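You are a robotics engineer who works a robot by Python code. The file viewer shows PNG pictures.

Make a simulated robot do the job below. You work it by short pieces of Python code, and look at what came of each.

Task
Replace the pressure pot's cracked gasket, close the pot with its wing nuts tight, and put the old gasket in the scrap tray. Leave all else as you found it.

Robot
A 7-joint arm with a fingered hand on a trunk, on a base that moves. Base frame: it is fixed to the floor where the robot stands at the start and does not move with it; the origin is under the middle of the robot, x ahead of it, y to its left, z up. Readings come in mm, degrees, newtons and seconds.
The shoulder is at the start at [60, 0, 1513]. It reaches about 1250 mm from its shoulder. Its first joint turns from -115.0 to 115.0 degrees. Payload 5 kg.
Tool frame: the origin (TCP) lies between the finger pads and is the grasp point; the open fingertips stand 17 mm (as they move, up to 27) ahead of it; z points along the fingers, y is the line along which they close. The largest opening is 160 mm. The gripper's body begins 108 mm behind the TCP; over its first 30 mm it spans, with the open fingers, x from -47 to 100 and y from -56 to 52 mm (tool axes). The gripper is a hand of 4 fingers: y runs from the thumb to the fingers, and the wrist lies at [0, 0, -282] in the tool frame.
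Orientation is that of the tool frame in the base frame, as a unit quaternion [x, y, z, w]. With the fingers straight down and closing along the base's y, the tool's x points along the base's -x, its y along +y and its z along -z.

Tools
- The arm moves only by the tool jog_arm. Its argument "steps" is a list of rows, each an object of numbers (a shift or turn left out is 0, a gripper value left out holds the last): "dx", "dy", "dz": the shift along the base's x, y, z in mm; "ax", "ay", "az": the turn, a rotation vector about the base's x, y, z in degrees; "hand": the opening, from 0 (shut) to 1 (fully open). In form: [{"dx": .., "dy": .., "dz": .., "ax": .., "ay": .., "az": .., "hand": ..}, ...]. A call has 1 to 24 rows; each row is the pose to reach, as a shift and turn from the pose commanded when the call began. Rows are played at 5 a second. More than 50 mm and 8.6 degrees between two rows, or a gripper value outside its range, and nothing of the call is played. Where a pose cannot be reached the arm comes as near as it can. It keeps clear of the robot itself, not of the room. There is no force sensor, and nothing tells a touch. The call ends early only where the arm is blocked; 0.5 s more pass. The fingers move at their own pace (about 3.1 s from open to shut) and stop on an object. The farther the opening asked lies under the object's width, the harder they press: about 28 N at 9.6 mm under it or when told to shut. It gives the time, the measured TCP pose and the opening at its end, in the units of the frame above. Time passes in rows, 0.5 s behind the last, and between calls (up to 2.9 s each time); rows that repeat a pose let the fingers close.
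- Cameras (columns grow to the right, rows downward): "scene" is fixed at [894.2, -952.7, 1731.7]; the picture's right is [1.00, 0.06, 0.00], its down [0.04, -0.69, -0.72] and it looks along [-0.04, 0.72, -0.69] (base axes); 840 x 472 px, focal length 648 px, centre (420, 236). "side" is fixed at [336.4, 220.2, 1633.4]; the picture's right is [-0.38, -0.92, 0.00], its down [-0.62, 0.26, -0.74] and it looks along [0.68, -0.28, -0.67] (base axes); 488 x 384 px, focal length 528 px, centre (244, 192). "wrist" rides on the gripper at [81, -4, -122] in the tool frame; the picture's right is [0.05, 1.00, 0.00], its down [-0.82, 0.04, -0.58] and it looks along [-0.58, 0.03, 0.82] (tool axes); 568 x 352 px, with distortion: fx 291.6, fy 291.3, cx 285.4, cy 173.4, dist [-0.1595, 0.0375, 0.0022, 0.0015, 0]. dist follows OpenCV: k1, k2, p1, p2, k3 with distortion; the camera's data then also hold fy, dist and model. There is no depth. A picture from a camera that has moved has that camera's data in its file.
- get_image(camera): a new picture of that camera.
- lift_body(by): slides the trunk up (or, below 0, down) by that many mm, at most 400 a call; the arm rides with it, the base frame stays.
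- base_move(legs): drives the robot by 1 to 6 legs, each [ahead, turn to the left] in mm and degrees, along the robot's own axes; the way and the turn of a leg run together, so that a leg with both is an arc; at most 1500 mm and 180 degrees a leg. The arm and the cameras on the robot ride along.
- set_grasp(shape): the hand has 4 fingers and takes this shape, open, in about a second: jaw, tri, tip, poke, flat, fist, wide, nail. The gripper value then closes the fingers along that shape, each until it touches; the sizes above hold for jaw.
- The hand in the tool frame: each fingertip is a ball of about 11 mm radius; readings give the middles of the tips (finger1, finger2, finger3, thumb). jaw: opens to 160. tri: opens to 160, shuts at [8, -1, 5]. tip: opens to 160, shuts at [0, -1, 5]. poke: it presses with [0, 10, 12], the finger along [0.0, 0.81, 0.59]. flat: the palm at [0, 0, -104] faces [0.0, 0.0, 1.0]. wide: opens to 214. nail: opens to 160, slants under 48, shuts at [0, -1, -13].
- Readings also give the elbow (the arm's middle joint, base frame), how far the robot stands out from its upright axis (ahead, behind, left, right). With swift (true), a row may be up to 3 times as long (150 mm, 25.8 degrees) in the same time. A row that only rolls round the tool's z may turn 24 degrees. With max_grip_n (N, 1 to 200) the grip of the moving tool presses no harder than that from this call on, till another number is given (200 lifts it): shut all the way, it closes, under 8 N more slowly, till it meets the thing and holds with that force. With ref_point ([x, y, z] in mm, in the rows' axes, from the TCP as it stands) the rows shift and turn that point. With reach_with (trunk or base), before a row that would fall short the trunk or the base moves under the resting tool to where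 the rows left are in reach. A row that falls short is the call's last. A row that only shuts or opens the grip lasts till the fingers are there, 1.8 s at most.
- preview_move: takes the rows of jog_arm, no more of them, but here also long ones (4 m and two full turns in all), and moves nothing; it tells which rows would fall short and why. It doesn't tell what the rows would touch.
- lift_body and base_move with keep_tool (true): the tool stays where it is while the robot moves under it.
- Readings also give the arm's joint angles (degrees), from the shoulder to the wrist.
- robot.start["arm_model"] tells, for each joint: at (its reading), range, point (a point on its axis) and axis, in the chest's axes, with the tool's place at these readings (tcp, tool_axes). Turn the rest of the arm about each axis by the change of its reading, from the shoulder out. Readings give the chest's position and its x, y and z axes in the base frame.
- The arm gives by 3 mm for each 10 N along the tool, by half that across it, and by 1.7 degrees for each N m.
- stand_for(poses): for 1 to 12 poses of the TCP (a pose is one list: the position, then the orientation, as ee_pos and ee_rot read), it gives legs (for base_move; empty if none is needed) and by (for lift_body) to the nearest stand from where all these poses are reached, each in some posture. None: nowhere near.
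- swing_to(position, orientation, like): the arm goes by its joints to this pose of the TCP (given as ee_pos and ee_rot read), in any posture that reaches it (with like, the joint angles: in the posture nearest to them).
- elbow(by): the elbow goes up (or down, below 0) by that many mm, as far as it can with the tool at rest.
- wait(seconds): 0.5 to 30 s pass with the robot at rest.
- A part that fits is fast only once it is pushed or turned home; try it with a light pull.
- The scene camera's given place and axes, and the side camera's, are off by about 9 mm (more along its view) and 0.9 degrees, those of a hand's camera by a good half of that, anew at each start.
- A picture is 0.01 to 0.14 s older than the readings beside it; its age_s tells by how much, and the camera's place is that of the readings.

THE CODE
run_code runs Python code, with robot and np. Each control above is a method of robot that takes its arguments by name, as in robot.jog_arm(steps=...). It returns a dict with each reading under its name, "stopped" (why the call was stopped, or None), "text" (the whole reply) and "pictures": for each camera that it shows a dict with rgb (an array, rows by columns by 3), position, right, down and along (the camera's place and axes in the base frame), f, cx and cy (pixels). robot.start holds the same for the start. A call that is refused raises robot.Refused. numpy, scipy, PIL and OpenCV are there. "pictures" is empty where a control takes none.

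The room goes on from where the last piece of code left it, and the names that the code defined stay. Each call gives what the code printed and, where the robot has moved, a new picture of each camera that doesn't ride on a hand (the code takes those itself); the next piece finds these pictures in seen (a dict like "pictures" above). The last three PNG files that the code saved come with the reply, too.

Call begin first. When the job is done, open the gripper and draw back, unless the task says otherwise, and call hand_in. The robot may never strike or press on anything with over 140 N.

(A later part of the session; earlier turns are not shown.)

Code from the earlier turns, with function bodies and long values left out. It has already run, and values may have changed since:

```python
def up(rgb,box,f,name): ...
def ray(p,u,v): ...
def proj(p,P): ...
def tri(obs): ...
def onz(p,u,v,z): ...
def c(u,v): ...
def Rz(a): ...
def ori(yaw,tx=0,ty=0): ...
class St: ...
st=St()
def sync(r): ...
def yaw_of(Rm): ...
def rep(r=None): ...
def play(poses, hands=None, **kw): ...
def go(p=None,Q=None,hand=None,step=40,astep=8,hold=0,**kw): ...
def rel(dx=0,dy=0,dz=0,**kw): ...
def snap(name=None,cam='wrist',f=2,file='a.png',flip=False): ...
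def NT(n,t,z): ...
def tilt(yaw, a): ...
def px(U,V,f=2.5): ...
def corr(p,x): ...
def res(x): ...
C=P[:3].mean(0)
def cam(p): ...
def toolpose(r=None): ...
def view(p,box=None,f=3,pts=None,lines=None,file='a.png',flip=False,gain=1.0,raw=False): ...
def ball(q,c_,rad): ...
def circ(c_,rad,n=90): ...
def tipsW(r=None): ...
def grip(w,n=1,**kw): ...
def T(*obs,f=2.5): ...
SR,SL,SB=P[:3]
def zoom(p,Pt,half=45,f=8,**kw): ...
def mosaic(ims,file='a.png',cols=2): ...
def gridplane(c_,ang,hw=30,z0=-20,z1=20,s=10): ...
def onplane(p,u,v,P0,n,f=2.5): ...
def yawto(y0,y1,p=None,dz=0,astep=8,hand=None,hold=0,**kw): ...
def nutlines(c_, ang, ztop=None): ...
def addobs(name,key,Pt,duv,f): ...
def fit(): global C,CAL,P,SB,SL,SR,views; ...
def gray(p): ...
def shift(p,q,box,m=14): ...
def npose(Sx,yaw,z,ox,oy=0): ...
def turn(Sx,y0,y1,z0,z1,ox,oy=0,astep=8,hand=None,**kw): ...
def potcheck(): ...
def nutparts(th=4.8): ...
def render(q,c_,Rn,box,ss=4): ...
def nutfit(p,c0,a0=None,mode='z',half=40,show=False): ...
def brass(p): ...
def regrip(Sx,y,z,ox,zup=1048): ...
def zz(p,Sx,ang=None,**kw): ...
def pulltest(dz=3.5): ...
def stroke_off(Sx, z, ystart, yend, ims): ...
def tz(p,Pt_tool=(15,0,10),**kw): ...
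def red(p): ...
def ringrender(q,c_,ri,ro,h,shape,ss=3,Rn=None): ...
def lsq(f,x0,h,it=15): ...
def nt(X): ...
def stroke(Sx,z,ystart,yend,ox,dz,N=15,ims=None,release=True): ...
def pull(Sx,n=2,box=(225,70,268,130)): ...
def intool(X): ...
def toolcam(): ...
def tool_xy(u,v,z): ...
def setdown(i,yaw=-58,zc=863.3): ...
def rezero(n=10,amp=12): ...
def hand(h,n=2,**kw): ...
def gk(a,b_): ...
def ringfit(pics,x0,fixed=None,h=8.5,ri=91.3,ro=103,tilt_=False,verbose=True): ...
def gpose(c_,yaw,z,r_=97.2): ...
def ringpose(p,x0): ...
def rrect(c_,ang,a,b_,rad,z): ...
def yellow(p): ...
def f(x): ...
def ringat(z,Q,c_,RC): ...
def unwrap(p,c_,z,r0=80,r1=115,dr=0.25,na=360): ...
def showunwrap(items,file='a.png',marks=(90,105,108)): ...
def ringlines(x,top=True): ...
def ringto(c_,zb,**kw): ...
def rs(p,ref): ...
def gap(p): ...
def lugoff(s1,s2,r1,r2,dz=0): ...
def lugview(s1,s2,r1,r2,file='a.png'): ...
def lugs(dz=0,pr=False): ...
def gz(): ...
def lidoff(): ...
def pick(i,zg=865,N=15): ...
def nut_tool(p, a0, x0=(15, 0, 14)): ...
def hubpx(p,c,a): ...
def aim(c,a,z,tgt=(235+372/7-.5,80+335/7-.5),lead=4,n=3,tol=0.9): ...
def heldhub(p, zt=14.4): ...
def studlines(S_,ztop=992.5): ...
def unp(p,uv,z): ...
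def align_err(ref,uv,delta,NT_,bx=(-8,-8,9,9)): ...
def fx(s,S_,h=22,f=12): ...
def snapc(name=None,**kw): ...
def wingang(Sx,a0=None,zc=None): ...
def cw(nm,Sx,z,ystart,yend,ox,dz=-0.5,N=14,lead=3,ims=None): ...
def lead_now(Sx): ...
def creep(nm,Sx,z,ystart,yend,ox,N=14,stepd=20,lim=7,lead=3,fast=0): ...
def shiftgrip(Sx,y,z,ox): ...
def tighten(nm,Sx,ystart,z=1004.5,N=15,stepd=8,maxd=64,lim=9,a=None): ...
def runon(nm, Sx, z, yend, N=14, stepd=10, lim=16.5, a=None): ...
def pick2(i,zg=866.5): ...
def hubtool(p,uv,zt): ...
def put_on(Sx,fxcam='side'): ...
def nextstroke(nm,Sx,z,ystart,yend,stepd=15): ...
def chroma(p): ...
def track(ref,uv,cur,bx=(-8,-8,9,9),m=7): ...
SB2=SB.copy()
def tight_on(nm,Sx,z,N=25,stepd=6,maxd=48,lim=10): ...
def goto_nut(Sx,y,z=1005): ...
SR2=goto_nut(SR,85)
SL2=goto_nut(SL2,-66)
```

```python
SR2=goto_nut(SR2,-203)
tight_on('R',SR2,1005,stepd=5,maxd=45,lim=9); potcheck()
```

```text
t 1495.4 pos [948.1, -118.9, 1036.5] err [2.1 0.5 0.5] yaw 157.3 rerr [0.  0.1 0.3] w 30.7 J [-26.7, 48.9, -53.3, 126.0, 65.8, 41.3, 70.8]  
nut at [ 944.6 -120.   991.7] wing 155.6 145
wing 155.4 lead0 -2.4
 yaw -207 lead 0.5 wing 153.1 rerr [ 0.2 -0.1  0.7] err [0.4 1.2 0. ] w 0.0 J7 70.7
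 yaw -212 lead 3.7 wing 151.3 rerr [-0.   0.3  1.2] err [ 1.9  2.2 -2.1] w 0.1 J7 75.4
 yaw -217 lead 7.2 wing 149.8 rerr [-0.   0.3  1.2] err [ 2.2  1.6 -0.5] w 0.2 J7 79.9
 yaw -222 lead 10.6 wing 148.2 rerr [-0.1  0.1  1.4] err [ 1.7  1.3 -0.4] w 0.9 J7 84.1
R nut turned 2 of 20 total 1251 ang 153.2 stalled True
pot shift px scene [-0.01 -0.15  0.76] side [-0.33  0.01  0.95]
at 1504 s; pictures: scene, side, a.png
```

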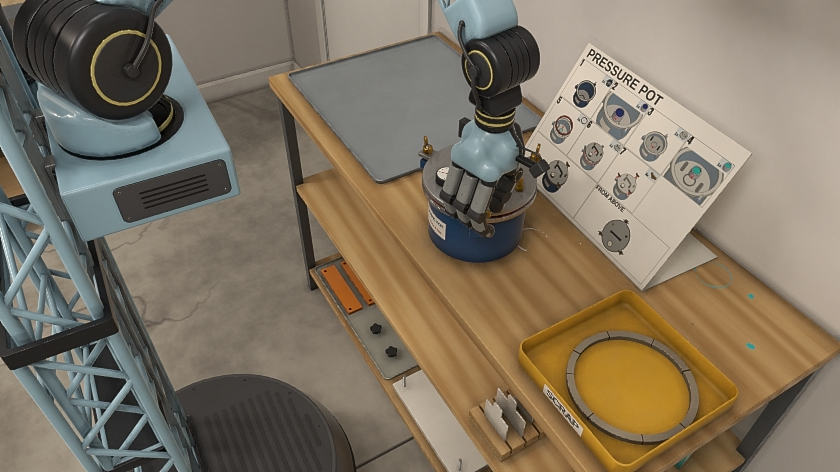

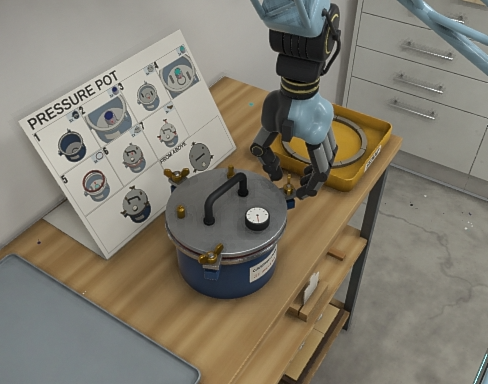

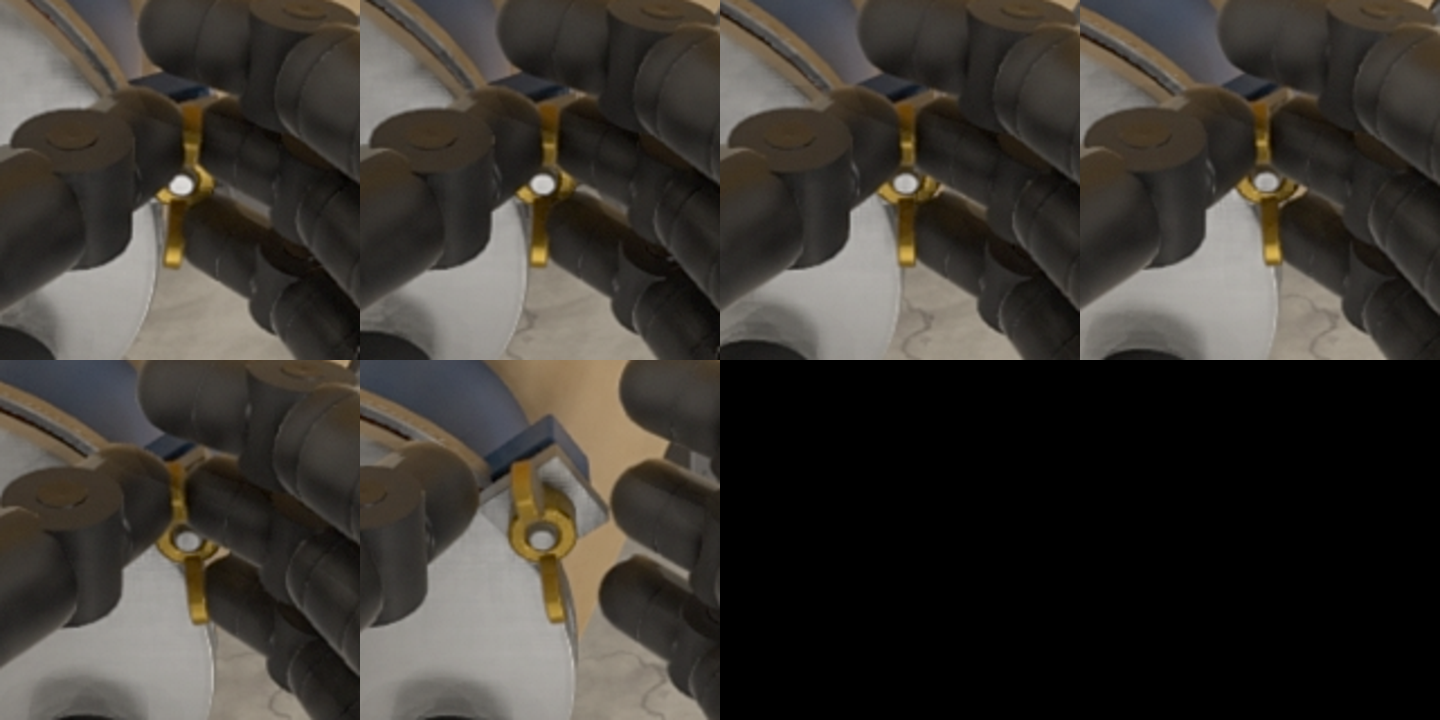

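```python
SB2=goto_nut(SB2,-109)
tight_on('B',SB2,1005,stepd=5,maxd=35,lim=9); potcheck()
```

```text
t 1510.0 pos [1055.1, 58.4, 1034.7] err [ 0.3  1.4 -1.3] yaw -109.2 rerr [-0.3  0.1 -0.2] w 30.4 J [-20.9, 50.3, -35.3, 100.9, 40.7, 42.6, 15.2]  
nut at [1057.4   55.7  991.7] wing 71.7 235
wing 72.5 lead0 -1.4
 yaw -111 lead 1.4 wing 70.1 rerr [-0.4 -0.   0.7] err [-0.7  0.4  0.5] w 0.7 J7 16.9
 yaw -116 lead 4.3 wing 68.1 rerr [-0.3 -0.   1.1] err [-0.7  1.7 -0.1] w 0.6 J7 19.9
 yaw -121 lead 6.2 wing 64.9 rerr [-0.2  0.1  1.3] err [-1.8  2.3  0.6] w 0.7 J7 24.2
 yaw -126 lead 7.9 wing 61.6 rerr [-0.4  0.2  1.4] err [-0.2  1.1  0.4] w 0.7 J7 28.6
 yaw -131 lead 7.7 wing 56.5 rerr [-0.3  0.1  1.5] err [-2.2  1.8  1. ] w 0.7 J7 32.9
 yaw -136 lead 9.2 wing 53.0 rerr [-0.3  0.2  1.6] err [-1.1  1.8  0.9] w 0.7 J7 37.0
B nut turned 15 of 30 total 1284 ang 57.4 stalled True
pot shift px scene [ 0.08 -0.08  0.92] side [-0.35  0.    0.95]
at 1520 s; pictures: scene, side, a.png
```

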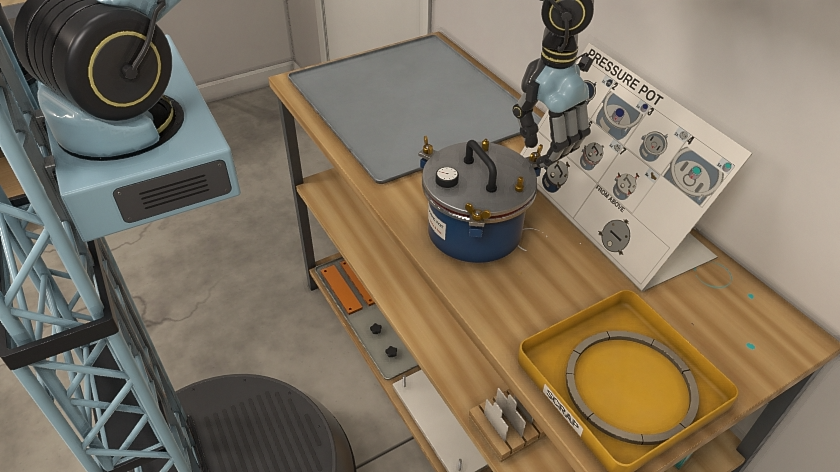

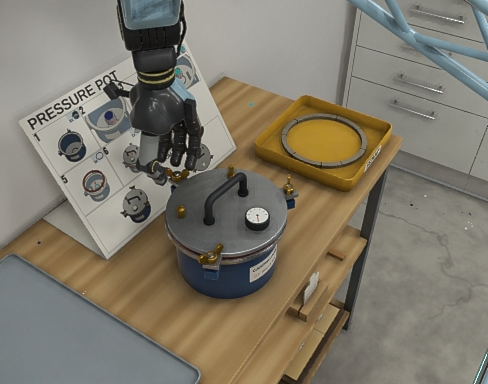

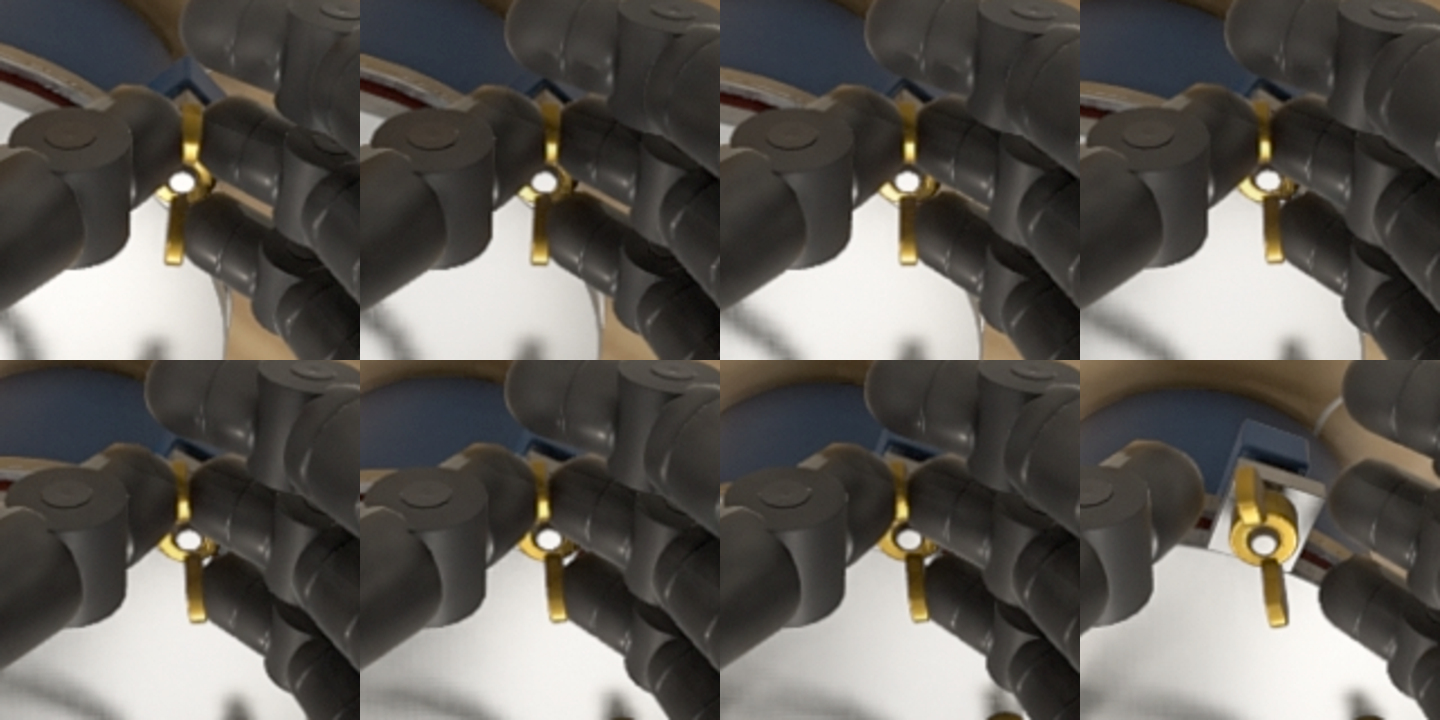

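```python
go([st.p[0],st.p[1],1090],step=12)
yawto(st.yaw,-61.6,p=[C[0]+30,C[1]-55,1150],astep=8,hold=2); rep()
p=snapc('final1'); g,v,s1,s2=lidoff(); potcheck()
for nm,S_ in (('R',SR2),('L',SL2),('B',SB2)):
    try: c_,a,e=nutfit(p,S_,half=25); print(nm,c_.round(1),round(a%180,1),round(e))
    except Exception as ex: print(nm,ex)
view(p,f=2.4,file='a.png',gain=1.15)
s0=robot.start['pictures']
mosaic([view(s1,(408,122,558,268),f=4.6,file=None,gain=1.2),view(s0['scene'],(408,122,558,268),f=4.6,file=None,gain=1.2),view(s2,(155,155,305,301),f=4.6,file=None,gain=1.2),view(s0['side'],(155,155,305,301),f=4.6,file=None,gain=1.2)],'b.png',2)
```

```text
t 1524.4 pos [981.8, -52.7, 1150.2] err [1.2 1.2 0.2] yaw -61.3 rerr [ 0.2 -0.3  0.3] w 29.0 J [-14.8, 28.8, -31.8, 117.9, 24.0, 39.2, -29.3]  
z 1150.0 gauge [-0.8  -0.63 -0.02] valve [-0.42 -1.14 -0.15] err [1.2 1.2 0.2]
pot shift px scene [ 0.07 -0.08  0.92] side [-0.35 -0.    0.95]
R [ 944.2 -120.4  991.3] 152.7 94
L negative dimensions are not allowed
B [1052.6   54.1  994.7] 59.7 199
at 1524 s; pictures: scene, side, a.png, b.png
```

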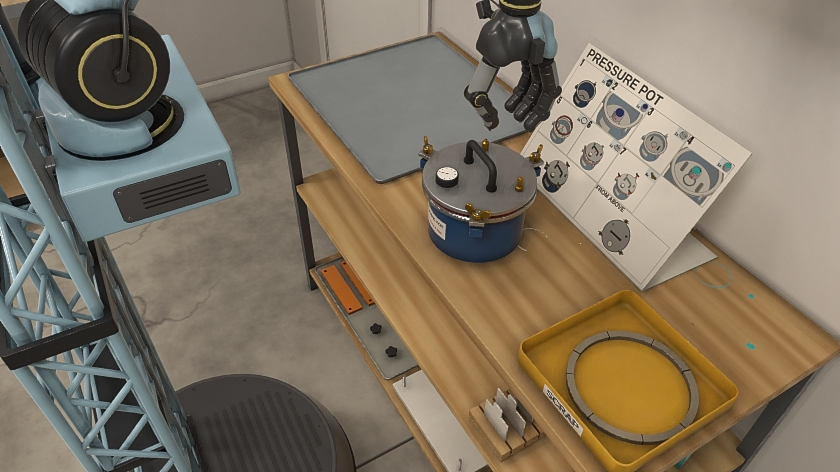

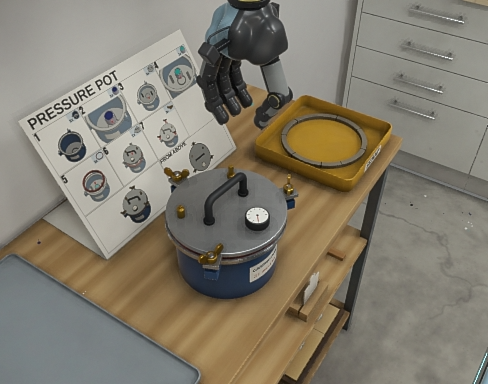

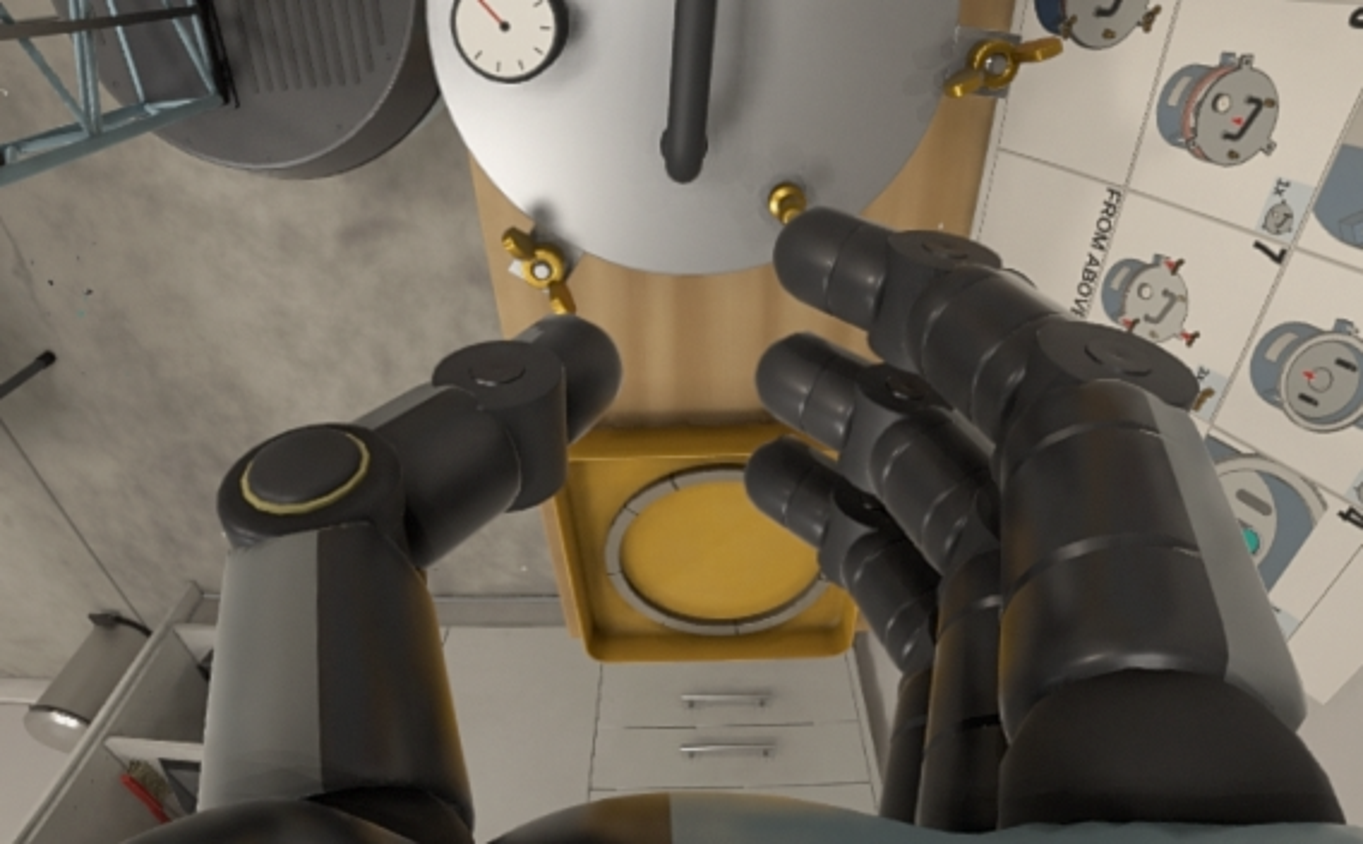

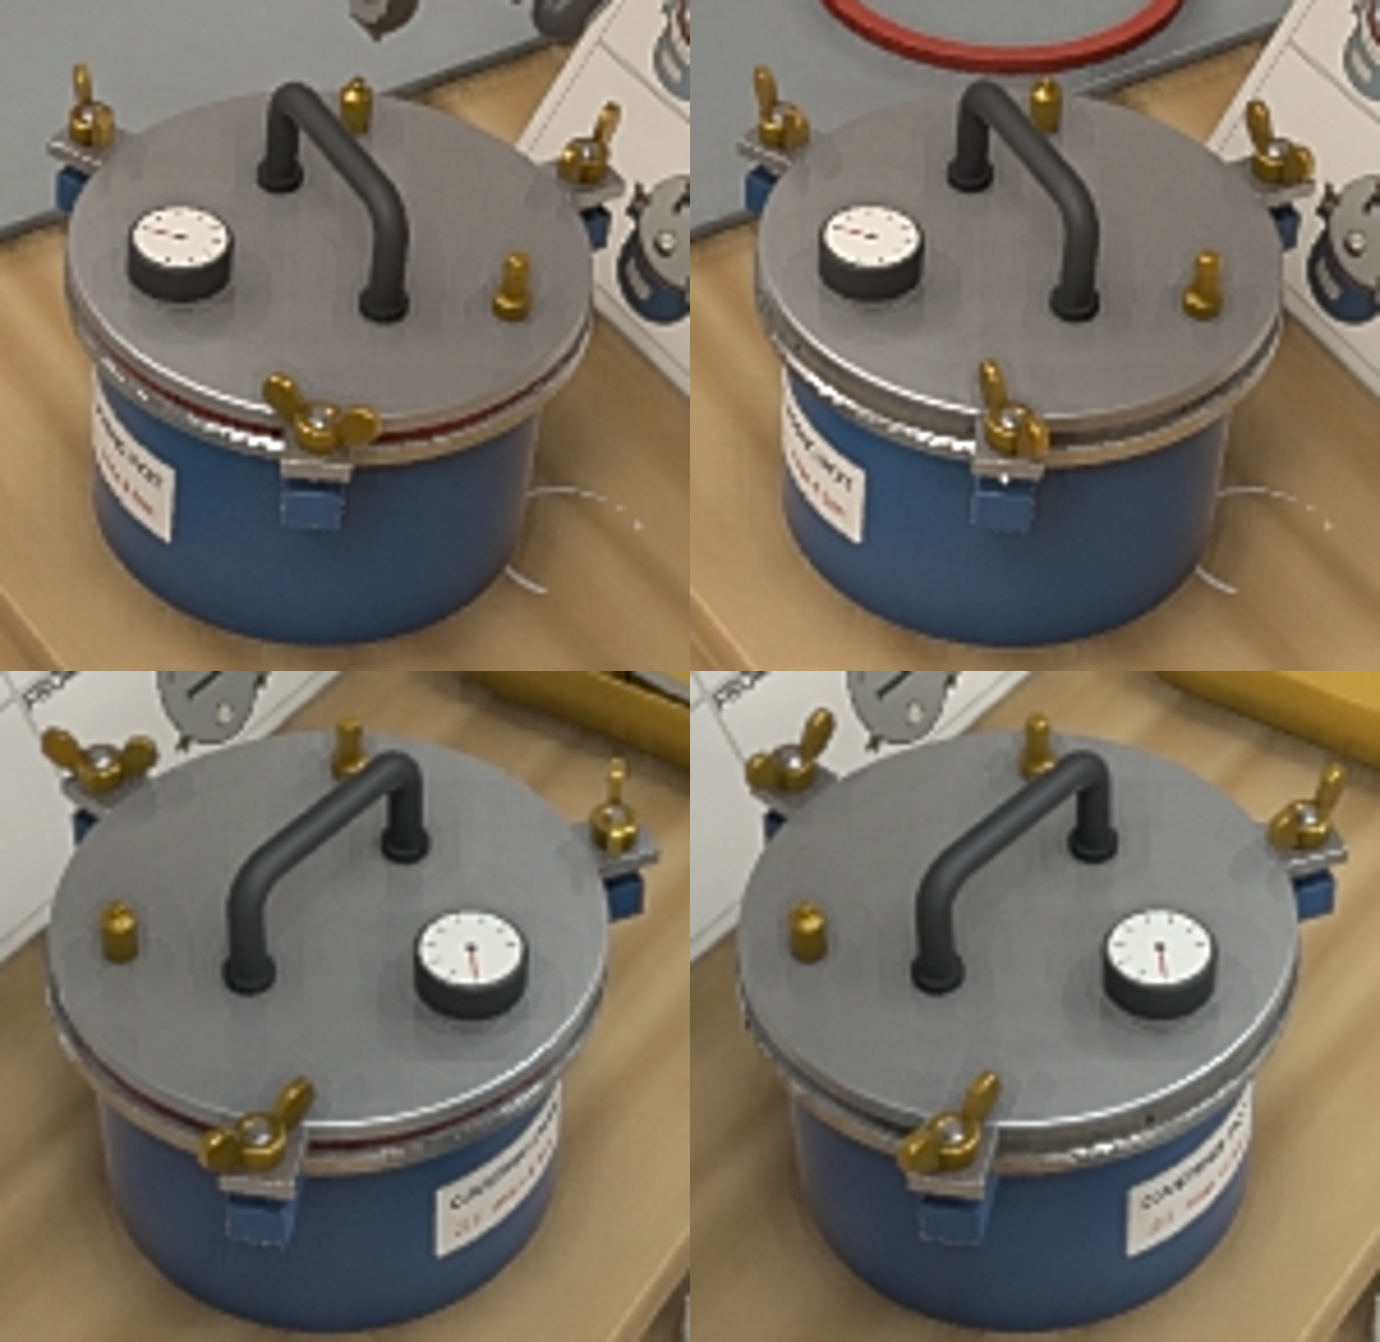

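```python
go([st.p[0],st.p[1],1200],step=25,hand=1.0)
go([860,-130,1230],step=30,hand=1.0,hold=8); rep()
st.r=robot.wait(seconds=3)
s1=snap(None,'scene',file=None); s2=snap(None,'side',file=None)
mosaic([view(s1,(240,0,840,472),f=1.5,file=None),view(s0['scene'],(240,0,840,472),f=1.5,file=None)],'a.png',2)
print('tray',shift(s0['scene'],s1,(535,375,595,440),m=6),'board',shift(s0['scene'],s1,(640,120,740,210),m=6),'rack',shift(s0['scene'],s1,(468,385,540,455),m=6)); potcheck()
```

```text
t 1528.0 pos [859.1, -130.1, 1229.1] err [-0.9 -0.1 -0.9] yaw -61.4 rerr [-0.1  0.1  0.2] w 160.0 J [-22.1, 7.5, -39.3, 133.9, 7.1, 40.6, -19.0]  
tray [-0.    0.    0.78] board [0.   0.   0.99] rack [ 0.03 -0.03  0.99]
pot shift px scene [ 0.07 -0.08  0.92] side [-0.35 -0.    0.95]
at 1531 s; pictures: scene, side, a.png
```

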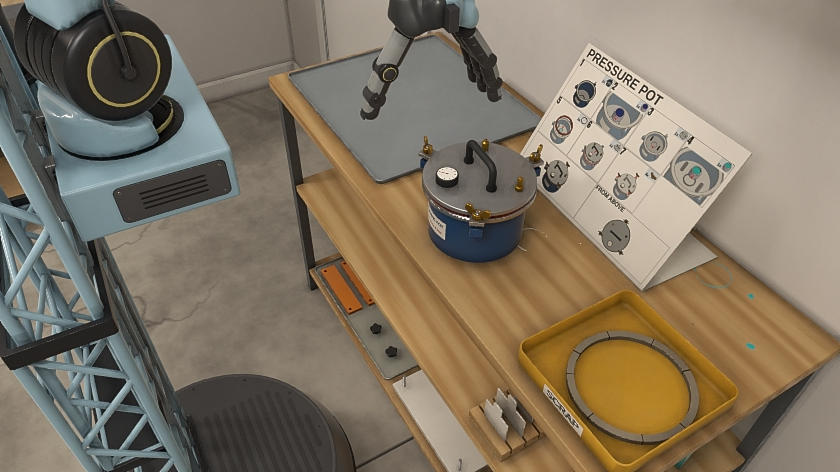

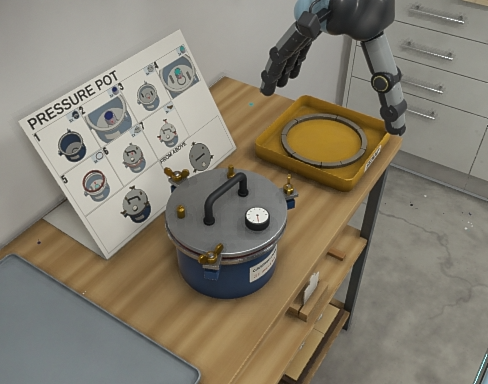

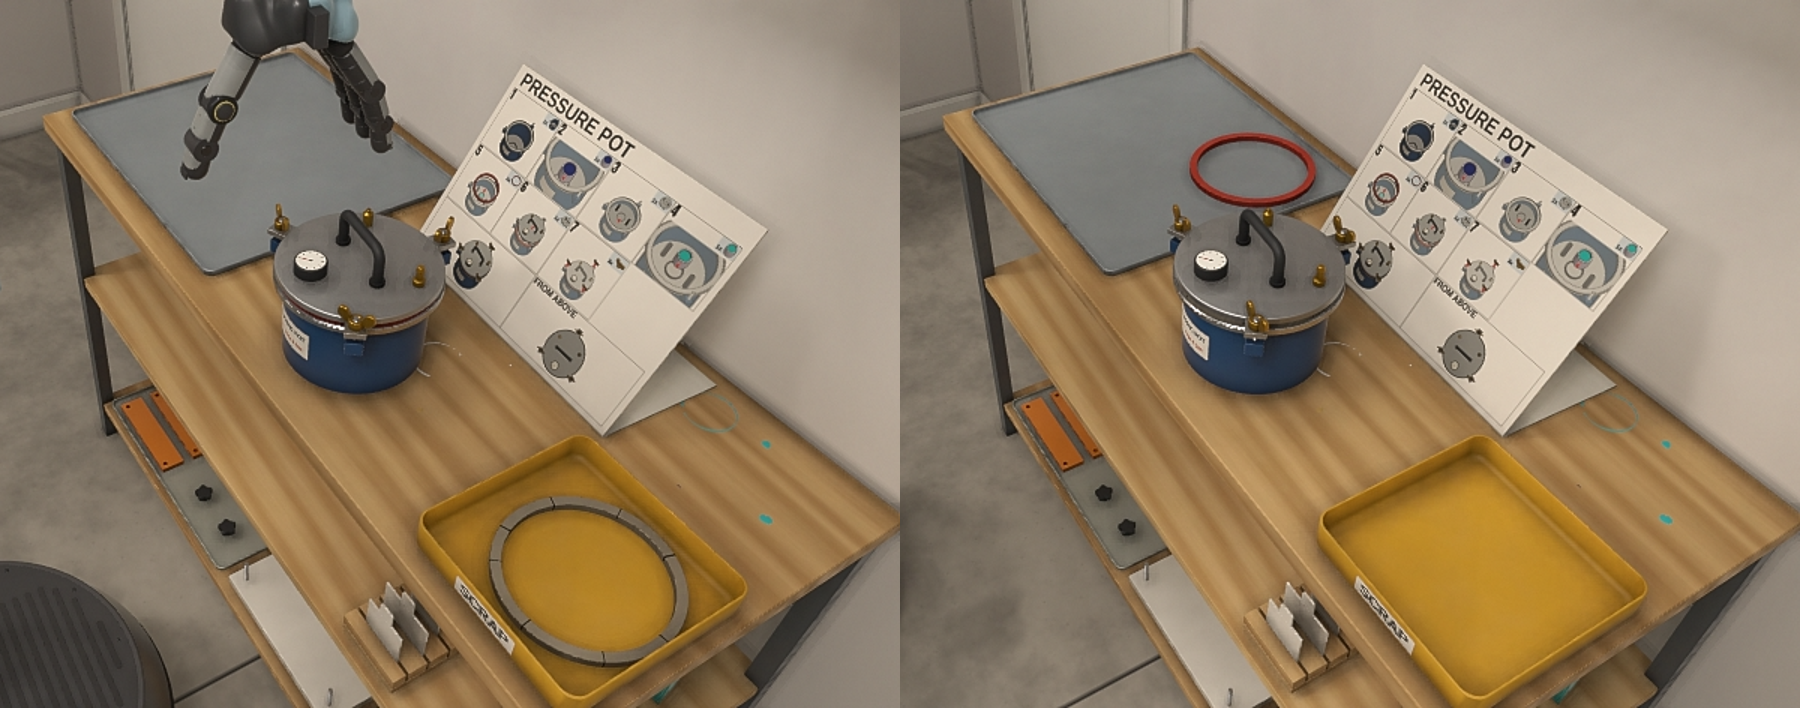

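Request:
hand_in()

```text
Handed in.
```

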